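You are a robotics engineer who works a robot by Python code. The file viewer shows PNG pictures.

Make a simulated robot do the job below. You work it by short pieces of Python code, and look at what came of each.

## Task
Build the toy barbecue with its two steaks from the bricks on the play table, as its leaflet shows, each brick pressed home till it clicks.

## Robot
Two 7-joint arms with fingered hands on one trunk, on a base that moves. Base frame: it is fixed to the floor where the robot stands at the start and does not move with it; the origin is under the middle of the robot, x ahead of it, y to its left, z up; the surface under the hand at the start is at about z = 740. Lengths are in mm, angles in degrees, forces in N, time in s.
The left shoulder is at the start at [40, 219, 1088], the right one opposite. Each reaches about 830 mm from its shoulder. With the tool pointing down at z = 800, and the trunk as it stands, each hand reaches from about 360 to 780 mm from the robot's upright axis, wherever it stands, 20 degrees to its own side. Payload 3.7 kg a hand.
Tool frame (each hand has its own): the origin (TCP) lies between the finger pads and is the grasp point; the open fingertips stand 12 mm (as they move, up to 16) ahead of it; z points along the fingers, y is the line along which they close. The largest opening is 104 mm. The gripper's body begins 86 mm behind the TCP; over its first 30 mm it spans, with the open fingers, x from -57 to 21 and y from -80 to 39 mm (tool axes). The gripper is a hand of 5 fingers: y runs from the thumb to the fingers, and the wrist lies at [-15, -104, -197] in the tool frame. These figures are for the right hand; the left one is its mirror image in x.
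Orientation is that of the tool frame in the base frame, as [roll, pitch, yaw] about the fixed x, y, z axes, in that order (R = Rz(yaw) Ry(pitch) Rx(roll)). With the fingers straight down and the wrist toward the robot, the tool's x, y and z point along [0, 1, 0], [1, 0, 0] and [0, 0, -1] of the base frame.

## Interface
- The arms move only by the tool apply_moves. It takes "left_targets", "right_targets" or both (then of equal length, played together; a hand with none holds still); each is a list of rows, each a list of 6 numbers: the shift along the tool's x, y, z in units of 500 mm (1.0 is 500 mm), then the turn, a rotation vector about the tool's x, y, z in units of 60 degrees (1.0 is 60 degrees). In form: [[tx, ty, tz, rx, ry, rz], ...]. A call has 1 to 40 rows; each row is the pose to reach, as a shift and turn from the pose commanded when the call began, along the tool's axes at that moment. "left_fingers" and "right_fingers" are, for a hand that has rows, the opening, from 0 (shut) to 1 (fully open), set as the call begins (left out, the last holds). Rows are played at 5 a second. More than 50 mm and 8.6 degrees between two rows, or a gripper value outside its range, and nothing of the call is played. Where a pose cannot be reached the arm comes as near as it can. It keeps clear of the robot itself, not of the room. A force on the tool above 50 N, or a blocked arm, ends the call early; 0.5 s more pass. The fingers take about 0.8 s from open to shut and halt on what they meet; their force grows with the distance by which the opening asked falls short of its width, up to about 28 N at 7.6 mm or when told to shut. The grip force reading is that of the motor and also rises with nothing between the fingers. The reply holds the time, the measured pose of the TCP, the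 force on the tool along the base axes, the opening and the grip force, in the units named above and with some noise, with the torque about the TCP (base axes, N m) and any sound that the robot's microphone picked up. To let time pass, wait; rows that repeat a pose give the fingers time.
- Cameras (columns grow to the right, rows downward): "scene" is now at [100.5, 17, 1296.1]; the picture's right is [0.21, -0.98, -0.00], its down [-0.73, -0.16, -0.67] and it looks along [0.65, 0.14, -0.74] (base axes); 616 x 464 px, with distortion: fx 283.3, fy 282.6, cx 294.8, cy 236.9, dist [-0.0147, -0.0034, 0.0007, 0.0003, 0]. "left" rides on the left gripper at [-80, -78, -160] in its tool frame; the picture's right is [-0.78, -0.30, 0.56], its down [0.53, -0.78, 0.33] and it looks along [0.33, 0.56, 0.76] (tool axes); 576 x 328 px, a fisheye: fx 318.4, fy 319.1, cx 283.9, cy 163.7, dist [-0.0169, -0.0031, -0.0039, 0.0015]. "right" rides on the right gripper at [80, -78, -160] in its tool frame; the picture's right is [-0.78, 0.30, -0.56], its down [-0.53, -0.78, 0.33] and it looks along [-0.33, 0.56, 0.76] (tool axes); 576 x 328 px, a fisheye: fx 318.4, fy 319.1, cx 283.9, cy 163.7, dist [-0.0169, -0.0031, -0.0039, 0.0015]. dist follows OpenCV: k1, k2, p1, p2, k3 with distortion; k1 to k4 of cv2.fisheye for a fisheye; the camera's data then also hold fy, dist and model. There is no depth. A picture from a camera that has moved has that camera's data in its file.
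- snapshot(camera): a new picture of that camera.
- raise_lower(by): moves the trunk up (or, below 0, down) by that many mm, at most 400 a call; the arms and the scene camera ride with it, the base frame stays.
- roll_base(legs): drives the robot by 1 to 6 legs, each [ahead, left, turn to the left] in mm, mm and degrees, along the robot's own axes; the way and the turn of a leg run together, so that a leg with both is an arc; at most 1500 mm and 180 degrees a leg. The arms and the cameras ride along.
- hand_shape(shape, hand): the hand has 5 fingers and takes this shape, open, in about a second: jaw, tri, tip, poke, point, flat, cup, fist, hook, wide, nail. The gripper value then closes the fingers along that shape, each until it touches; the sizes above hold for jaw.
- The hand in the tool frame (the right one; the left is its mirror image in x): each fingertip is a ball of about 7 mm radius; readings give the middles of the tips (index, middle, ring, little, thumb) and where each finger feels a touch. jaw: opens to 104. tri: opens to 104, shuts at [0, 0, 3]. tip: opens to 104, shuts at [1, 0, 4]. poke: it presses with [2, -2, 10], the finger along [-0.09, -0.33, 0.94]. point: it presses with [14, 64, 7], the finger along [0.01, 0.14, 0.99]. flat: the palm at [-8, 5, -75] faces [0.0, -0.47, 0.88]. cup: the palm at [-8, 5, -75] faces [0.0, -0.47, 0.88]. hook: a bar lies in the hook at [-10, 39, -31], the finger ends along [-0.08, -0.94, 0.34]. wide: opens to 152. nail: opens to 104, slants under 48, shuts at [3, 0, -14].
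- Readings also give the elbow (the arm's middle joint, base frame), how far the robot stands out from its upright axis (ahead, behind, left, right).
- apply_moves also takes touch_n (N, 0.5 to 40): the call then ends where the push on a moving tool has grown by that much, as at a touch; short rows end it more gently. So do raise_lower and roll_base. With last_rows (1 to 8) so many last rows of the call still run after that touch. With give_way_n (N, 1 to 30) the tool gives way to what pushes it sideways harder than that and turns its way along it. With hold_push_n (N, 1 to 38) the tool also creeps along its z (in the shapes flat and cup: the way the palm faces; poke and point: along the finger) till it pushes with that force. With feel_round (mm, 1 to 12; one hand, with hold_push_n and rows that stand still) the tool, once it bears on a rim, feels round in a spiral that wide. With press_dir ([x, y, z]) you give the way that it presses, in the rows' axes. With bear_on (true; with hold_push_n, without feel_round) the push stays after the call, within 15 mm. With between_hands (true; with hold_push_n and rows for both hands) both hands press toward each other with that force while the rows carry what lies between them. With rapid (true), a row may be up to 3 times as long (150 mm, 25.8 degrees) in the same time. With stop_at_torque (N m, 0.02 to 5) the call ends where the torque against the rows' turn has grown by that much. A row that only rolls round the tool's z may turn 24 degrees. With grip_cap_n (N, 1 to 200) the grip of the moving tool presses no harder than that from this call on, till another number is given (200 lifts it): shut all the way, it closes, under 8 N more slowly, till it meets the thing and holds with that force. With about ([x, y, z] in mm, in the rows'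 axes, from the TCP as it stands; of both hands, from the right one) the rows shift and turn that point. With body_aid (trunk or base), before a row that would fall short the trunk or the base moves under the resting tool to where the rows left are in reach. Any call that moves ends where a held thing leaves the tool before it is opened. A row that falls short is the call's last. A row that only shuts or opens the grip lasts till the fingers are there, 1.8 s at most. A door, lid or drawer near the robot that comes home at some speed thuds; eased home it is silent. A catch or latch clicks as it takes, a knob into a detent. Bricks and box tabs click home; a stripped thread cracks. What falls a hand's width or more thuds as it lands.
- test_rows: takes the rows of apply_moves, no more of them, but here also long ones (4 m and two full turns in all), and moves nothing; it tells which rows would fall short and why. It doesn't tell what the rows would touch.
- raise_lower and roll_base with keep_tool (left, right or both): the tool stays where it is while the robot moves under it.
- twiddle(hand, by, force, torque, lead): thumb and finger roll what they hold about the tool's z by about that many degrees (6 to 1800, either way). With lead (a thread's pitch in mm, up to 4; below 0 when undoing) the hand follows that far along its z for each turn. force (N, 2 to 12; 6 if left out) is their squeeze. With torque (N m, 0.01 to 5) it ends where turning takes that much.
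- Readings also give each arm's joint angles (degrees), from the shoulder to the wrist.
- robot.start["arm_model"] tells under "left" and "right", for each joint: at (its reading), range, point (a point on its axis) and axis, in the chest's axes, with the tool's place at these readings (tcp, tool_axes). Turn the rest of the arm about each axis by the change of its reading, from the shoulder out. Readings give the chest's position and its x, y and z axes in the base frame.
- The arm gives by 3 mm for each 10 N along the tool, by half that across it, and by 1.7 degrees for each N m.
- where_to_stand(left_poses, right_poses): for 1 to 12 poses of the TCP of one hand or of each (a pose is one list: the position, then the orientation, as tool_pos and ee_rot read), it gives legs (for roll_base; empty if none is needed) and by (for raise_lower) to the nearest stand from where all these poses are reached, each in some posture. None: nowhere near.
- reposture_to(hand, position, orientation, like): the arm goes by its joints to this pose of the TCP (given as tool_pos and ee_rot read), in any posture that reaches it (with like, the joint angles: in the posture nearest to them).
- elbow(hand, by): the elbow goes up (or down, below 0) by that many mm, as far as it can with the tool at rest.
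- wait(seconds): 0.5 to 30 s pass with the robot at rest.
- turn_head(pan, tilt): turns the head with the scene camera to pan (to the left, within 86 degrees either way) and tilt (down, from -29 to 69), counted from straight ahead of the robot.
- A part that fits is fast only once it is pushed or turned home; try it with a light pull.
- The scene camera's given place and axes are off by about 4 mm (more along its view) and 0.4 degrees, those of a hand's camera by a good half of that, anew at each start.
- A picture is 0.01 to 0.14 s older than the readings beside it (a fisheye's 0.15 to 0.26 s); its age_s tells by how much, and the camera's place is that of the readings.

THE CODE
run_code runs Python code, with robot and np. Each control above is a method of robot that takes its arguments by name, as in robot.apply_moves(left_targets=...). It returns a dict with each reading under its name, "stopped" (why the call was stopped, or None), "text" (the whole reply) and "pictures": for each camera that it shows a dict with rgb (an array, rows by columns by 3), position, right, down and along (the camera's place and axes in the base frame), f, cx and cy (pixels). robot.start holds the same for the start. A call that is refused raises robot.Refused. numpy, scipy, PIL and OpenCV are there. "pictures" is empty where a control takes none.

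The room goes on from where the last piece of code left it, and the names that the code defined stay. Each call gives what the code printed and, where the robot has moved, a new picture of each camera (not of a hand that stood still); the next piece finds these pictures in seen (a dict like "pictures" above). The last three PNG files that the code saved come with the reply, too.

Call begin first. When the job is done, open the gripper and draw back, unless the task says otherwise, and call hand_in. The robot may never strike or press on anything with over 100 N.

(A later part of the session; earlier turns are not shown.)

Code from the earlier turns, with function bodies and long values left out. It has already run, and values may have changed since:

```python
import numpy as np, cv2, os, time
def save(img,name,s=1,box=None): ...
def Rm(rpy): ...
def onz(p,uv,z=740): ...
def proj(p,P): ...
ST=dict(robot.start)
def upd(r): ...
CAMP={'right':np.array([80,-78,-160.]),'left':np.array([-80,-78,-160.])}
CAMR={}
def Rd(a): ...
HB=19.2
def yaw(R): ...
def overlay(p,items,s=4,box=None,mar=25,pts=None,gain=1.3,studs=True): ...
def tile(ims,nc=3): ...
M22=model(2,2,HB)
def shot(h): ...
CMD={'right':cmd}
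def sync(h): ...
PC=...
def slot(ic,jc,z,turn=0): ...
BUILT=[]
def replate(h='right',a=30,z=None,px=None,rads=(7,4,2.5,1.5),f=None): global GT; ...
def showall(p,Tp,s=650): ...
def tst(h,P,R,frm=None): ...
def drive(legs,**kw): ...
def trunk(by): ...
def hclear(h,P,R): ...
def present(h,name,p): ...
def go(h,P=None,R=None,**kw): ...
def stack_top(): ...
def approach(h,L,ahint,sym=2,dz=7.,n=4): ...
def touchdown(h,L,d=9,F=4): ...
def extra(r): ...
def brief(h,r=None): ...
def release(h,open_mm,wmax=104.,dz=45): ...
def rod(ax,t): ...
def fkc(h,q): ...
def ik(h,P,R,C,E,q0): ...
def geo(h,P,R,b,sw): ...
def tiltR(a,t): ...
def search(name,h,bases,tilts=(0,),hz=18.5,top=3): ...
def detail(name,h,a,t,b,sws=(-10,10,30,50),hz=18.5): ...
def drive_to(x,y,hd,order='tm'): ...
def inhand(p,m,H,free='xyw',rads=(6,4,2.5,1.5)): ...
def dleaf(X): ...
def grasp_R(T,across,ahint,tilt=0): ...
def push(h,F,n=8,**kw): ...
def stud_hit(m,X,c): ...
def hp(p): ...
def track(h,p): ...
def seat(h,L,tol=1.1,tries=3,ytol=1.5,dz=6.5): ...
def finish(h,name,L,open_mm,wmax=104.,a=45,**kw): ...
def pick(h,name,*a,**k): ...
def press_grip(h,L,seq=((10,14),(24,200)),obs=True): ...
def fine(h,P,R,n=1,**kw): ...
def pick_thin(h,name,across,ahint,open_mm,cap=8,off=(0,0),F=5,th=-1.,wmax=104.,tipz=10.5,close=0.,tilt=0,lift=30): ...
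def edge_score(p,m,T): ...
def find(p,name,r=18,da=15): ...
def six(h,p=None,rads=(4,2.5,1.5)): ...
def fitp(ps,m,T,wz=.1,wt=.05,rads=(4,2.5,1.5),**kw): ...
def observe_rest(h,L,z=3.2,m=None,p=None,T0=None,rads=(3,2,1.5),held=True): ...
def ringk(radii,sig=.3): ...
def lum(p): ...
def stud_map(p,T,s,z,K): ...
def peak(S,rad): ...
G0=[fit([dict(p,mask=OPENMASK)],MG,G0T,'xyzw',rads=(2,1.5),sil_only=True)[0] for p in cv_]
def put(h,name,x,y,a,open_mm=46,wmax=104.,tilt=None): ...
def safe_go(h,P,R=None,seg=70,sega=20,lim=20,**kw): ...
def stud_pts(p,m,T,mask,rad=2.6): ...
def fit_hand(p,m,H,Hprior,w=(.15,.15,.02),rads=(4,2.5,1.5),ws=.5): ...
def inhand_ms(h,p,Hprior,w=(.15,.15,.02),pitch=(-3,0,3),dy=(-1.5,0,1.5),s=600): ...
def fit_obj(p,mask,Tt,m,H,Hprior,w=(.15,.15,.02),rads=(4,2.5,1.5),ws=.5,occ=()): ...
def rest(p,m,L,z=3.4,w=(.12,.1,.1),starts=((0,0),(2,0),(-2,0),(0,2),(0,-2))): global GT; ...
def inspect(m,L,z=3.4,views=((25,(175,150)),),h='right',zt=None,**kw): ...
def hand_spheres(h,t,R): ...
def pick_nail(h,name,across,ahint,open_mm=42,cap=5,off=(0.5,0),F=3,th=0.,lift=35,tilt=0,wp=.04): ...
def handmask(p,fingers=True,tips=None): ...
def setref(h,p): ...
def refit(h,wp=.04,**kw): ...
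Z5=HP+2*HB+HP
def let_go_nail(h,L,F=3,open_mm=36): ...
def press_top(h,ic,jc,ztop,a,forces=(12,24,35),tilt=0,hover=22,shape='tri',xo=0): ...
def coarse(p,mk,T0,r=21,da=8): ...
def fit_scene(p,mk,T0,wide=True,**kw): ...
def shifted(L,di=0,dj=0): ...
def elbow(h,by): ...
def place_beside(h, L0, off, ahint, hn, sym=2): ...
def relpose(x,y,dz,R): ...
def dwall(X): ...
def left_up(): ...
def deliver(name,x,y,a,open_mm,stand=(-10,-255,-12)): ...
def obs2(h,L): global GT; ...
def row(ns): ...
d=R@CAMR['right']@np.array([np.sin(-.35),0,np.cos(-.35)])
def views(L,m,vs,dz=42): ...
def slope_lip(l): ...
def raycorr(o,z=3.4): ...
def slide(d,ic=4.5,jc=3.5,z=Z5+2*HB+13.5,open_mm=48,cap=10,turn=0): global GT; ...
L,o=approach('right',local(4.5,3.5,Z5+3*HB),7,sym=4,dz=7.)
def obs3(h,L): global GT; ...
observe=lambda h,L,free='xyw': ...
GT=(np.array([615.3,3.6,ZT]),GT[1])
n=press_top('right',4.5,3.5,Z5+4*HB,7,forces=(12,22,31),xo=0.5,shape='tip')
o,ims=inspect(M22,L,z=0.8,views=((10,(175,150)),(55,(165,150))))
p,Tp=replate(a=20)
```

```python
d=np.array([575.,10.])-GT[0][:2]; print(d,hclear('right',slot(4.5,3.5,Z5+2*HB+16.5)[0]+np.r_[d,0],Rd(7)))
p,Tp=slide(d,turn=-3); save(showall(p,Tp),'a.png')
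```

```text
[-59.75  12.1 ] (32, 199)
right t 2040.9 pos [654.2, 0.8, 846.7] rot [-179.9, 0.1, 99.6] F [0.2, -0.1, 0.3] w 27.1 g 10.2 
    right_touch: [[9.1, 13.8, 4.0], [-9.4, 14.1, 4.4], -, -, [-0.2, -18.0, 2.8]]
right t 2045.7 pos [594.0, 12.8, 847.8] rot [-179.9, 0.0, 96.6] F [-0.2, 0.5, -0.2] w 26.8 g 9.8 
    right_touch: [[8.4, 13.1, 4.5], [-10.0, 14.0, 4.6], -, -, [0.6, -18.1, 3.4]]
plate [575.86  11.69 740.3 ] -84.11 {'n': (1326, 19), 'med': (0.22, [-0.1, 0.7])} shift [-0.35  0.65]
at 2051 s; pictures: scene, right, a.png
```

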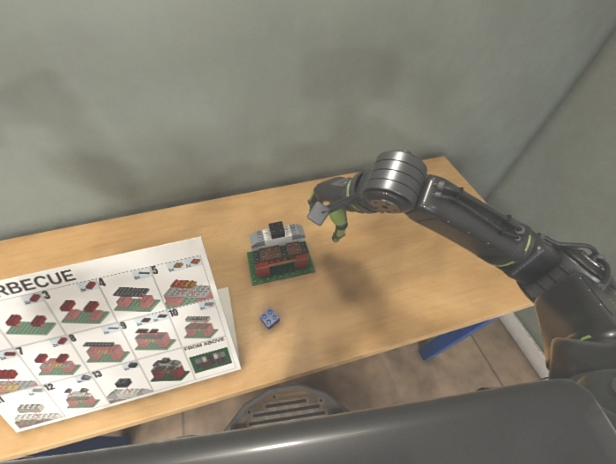

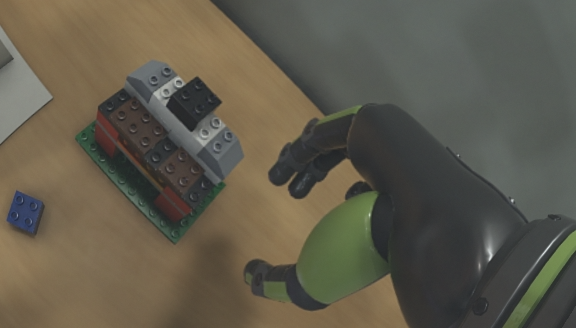

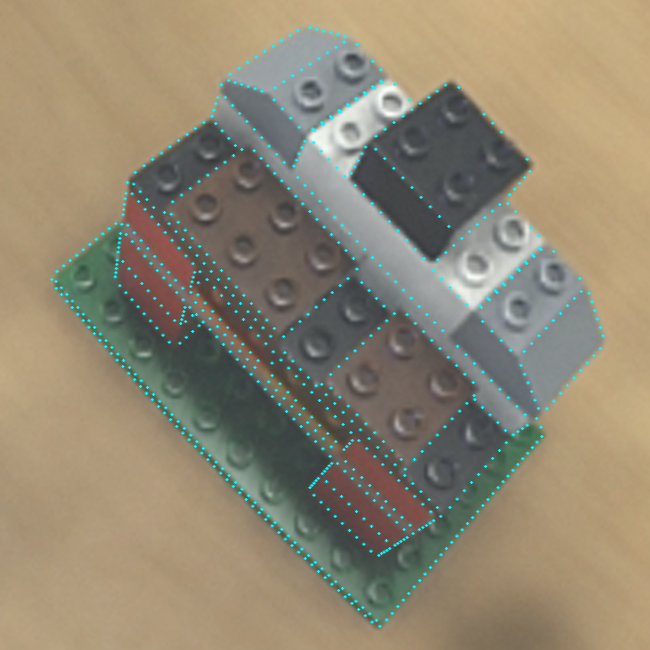

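```python
def lowview(a,X,dist=255,pit=-38):
    R=Rd(a)@Rm([pit,0,0]); d=R@CAMR['right']@np.array([np.sin(-.38),0,np.cos(-.38)]); return X-d*dist-R@CAMP['right'],R
safe_go('right',[600,-140,930],Rd(20))
drive_to(-20,10,0)
P,R=lowview(12,slot(4.5,1,65)[0]); print(P,hclear('right',P,R)); 
safe_go('right',P+[0,-20,50],R); safe_go('right',P,R); p=shot('right')
Tp,inf=fit_scene(p,handmask(p),GT,wide=False); print(Tp[0],inf)
uv=proj(p,slot(4.5,2.5,62)[0][None])[0]; box=(int(uv[0])-125,int(uv[1])-125,int(uv[0])+125,int(uv[1])+125)
save(tile([overlay(p,[],s=750,box=box),showall(p,Tp,s=750)],2),'a.png')
```

```text
safe_go 188 wall 208 [48, 47, -45, 115, 50, -80, 31]
drive clearance leaflet [274 215] wall [359 206]
base [-29.4, 9.3, 0.7] t 2055.1 None 
[503.89 -76.93 847.33] (155, 329)
safe_go 186 wall 332 [22, 34, -44, 118, -14, -52, 55]
safe_go 154 wall 329 [18, 29, -46, 110, -24, -46, 60]
[574.66  12.29 740.49] {'n': (1544, 13), 'med': (0.21, [-0.9, 1.3])}
at 2060 s; pictures: scene, right, left, a.png
```

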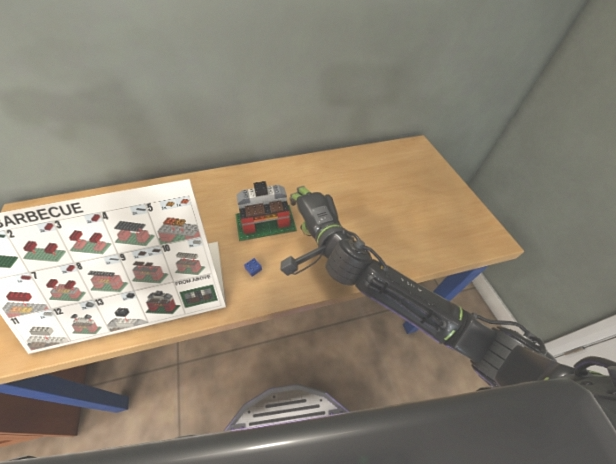

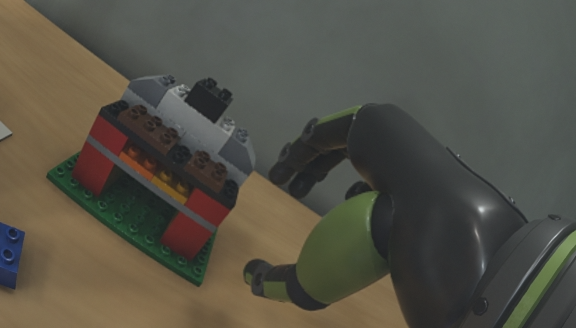

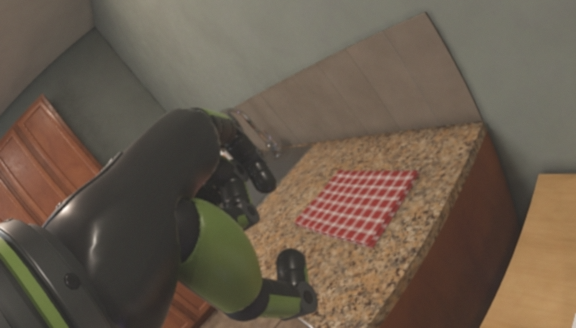

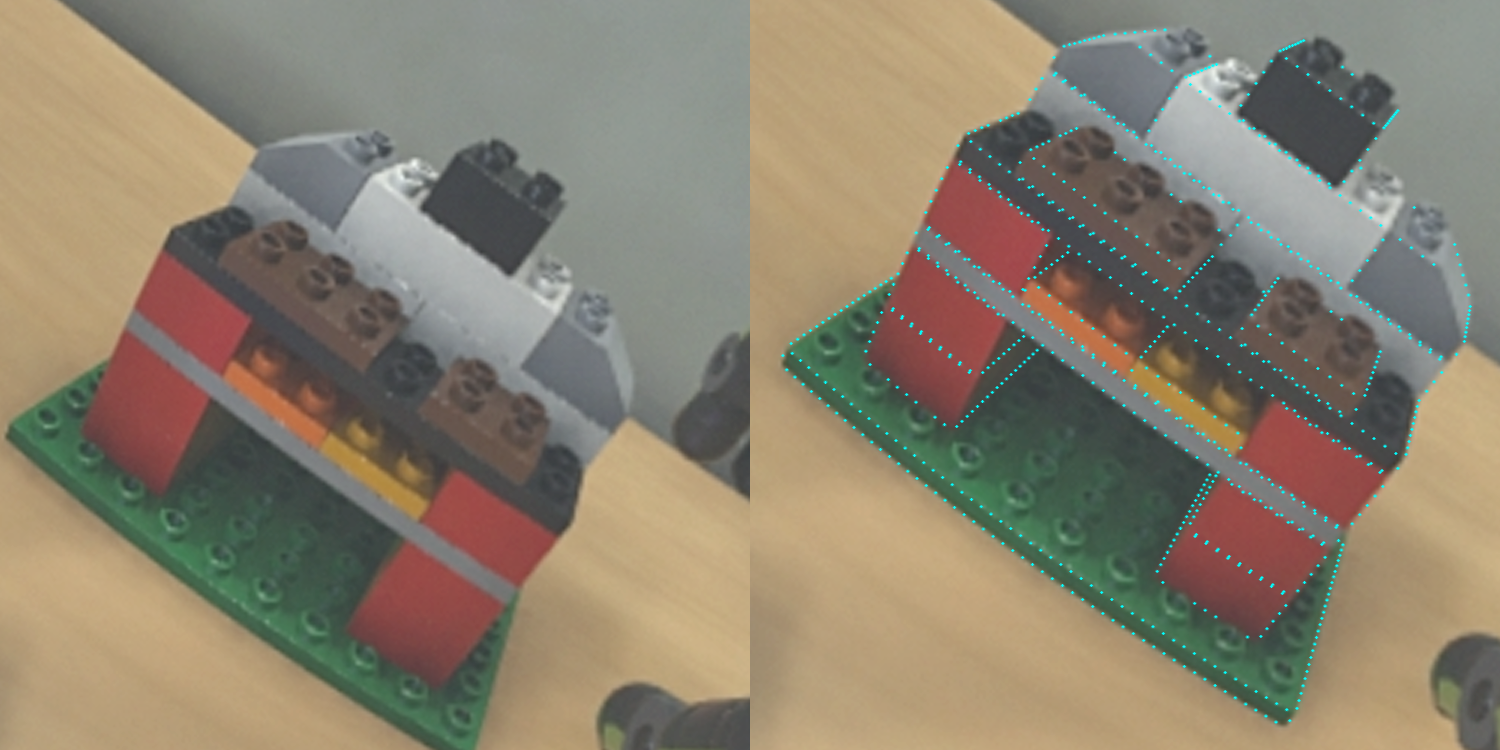

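```python
safe_go('right',CMD['right'][0]+[0,-40,80],Rd(20)); 
drive_to(140,20,20)
safe_go('right',[680,-80,935],Rd(95))
P,R=lowview(108,slot(8,3.5,65)[0],dist=255,pit=-28); print(P,hclear('right',P,R))
safe_go('right',P+[0,0,40],R); safe_go('right',P,R); p=shot('right')
Tp,inf=fit_scene(p,handmask(p),GT,wide=False); print(Tp[0],inf)
uv=proj(p,slot(4.5,2.5,62)[0][None])[0]; box=(int(uv[0])-115,int(uv[1])-115,int(uv[0])+115,int(uv[1])+115)
save(tile([overlay(p,[],s=750,box=box),showall(p,Tp,s=750)],2),'a.png')
```

```text
safe_go 185 wall 296 [52, 34, -47, 105, 43, -83, 31]
drive clearance leaflet [317  52] wall [396  93]
base [138.9, 16.7, 20.0] t 2065.8 None 
safe_go 157 wall 125 [48, 55, -36, 93, 96, -83, -50]
[685.68 -73.33 857.98] (281, 75)
safe_go 258 wall 79 [40, 47, -27, 68, 117, -90, -84]
safe_go 280 wall 79 [38, 44, -27, 63, 116, -89, -90]
[578.15  11.89 740.18] {'n': (1162, 16), 'med': (0.22, [-0.5, 0.8])}
at 2073 s; pictures: scene, right, left, a.png
```

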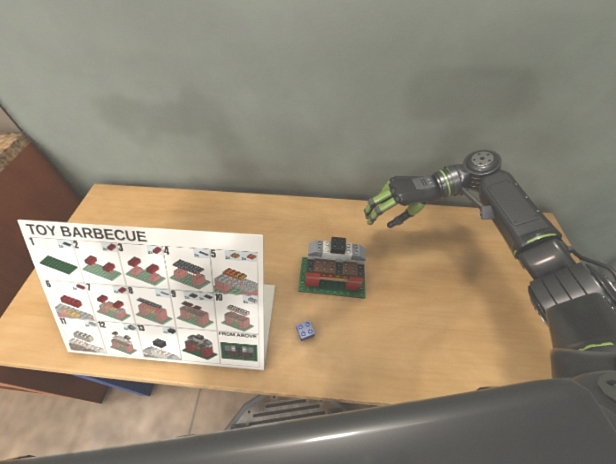

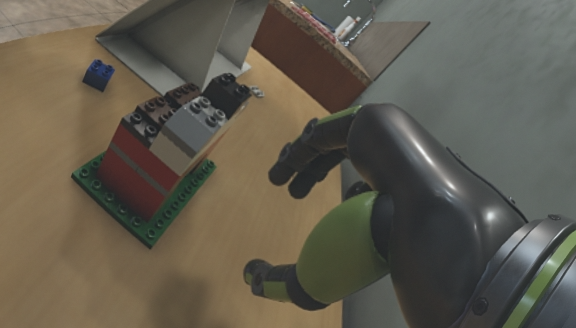

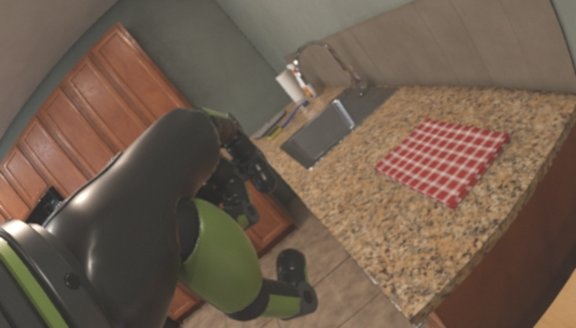

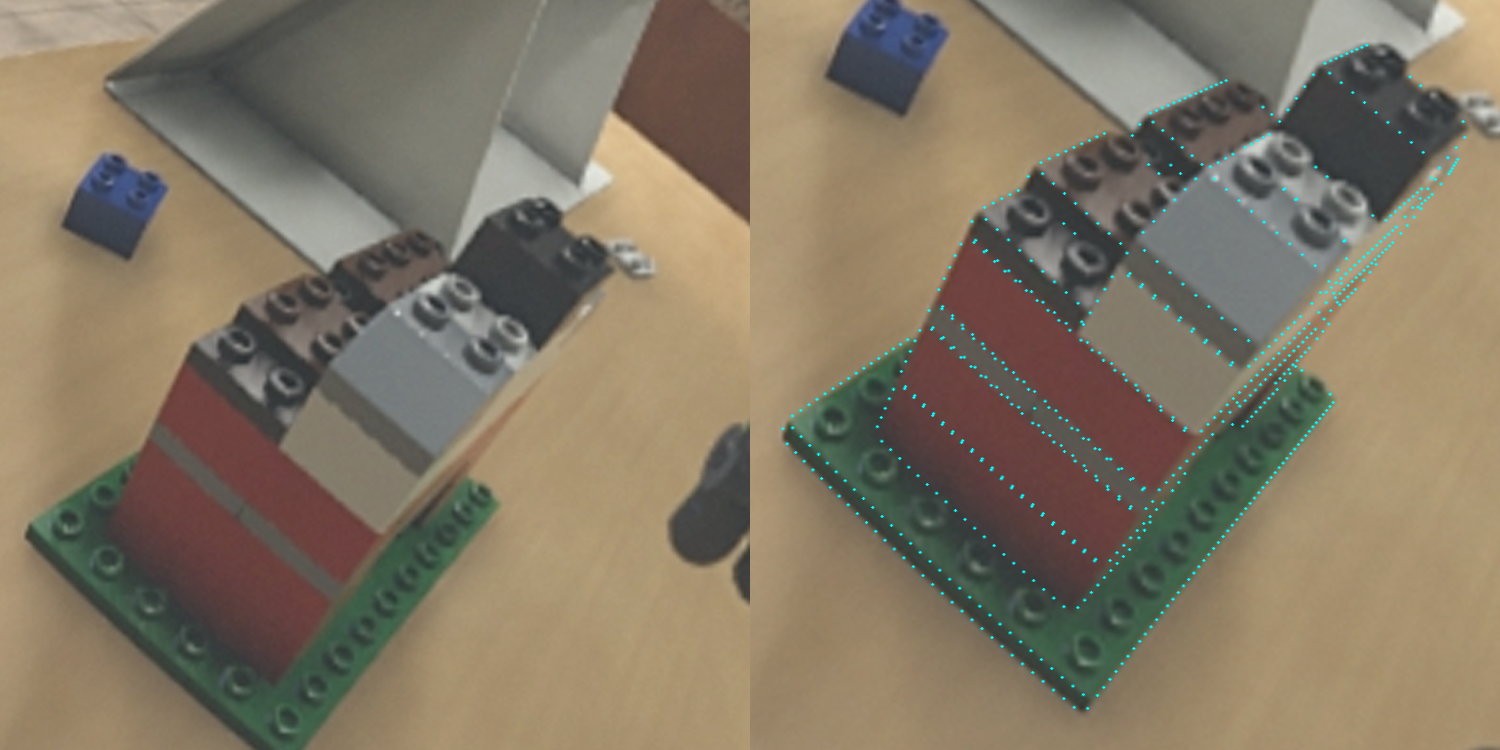

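```python
for n in ('blue','whiteP'):
    m,T=PC[n]; print(n,'was',T[0][:2].round(1),round(yaw(T[1]),1),'pixel',proj(p,(T[0]+[0,0,m['h']])[None]).round(1))
T0=PC['blue'][1]; find(p,'blue',r=9,da=10)
print('white plate now',onz(p,np.array([[256.5,92.5]]),748))
safe_go('right',[660,-120,950],Rd(80)); safe_go('right',[600,-260,1010],Rd(30))
drive_to(-40,10,0)
upd(robot.hand_shape(shape='jaw',hand='left')); upd(robot.hand_shape(shape='jaw',hand='right')); sync('left'); sync('right')
go('right',f=1,hold=3,q=True); go('left',f=1,hold=3,q=True)
upd(robot.turn_head(pan=8,tilt=48)); upd(robot.wait(seconds=2))
print(CMD['right'][0],CMD['left'][0],ST['right_grip_width'],ST['left_grip_width'])
p=shot('scene'); save(p['rgb'],'sc.png',2)
```

```text
blue was [429.2  51.2] 32.5 pixel [[100.2  66.2]]
whiteP was [539.3 432.6] -7.1 pixel [[257.1  88.3]]
find blue [434.2   49.24 740.4 ] 32.9 0.49 107 0.07
white plate now [[549.   404.55 748.  ]]
safe_go 269 wall 149 [40, 68, -30, 105, 96, -74, -34]
safe_go 306 wall 221 [31, 124, -45, 128, 106, -30, 4]
drive clearance leaflet [252 350] wall [374 220]
base [-37.5, 11.6, -0.2] t 2082.4 None 
[ 296.42 -406.32 1009.22] [ 197.19  650.54 1267.69] 96.1 97.6
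at 2089 s; pictures: scene, right, left, sc.png
```

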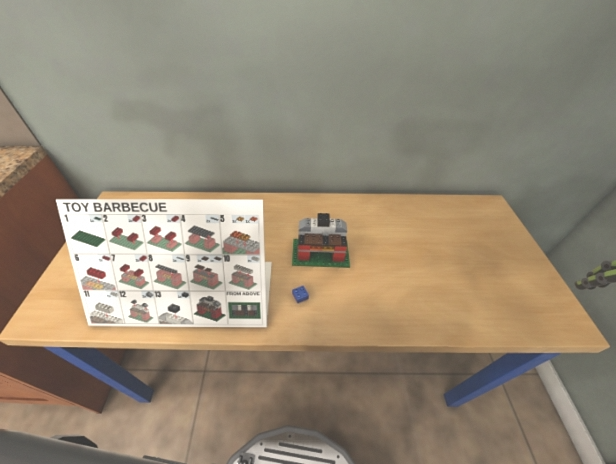

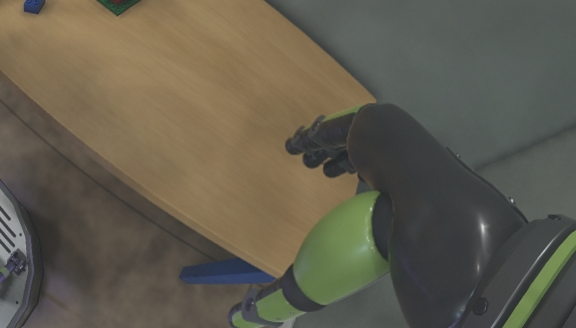

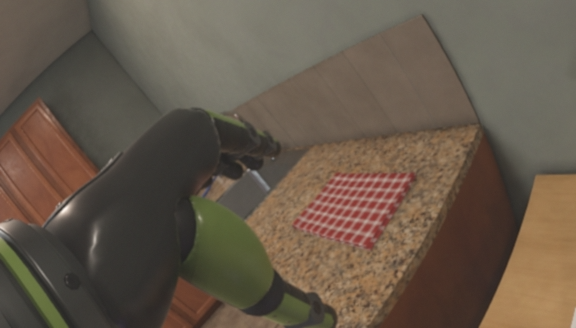

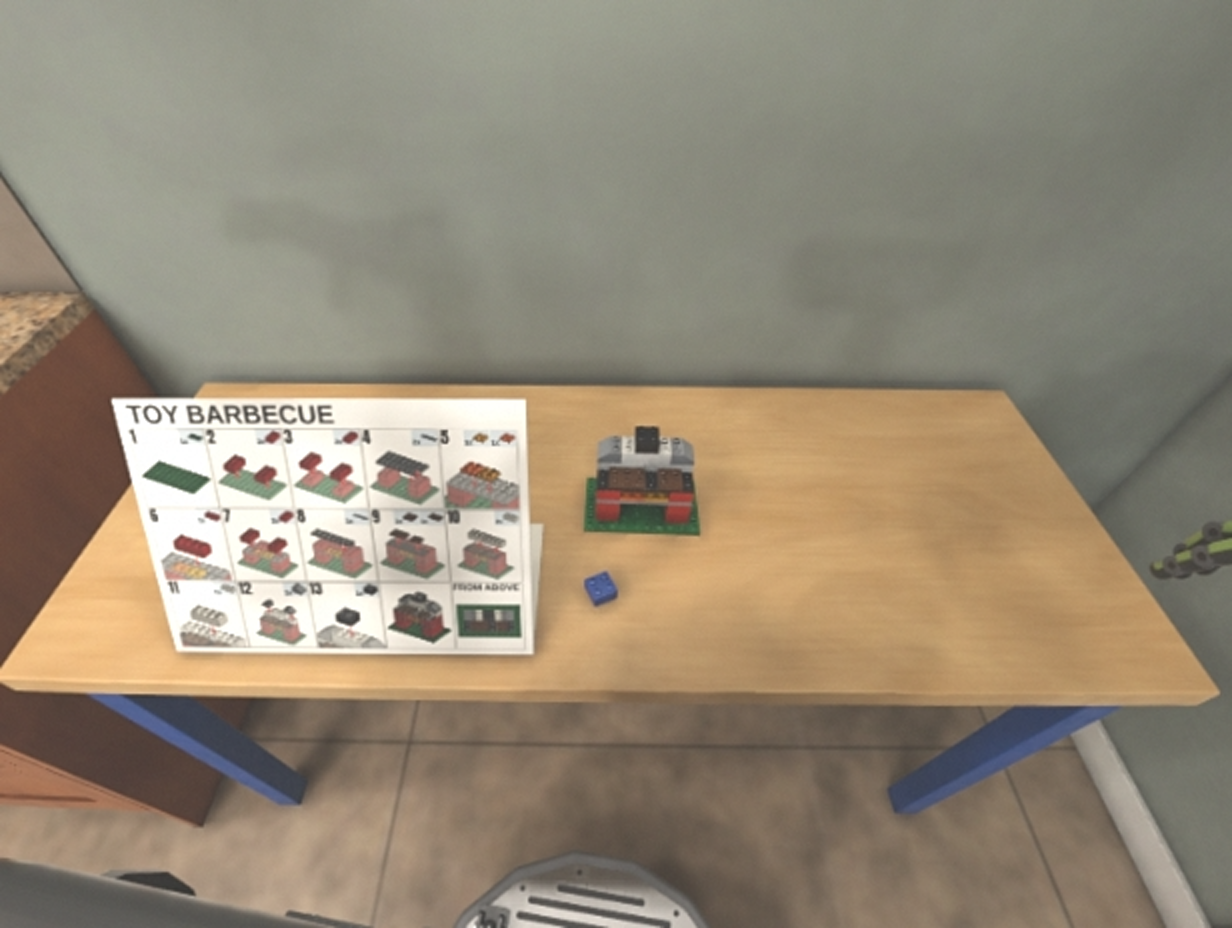

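Request:
hand_in()

```text
Handed in.
```

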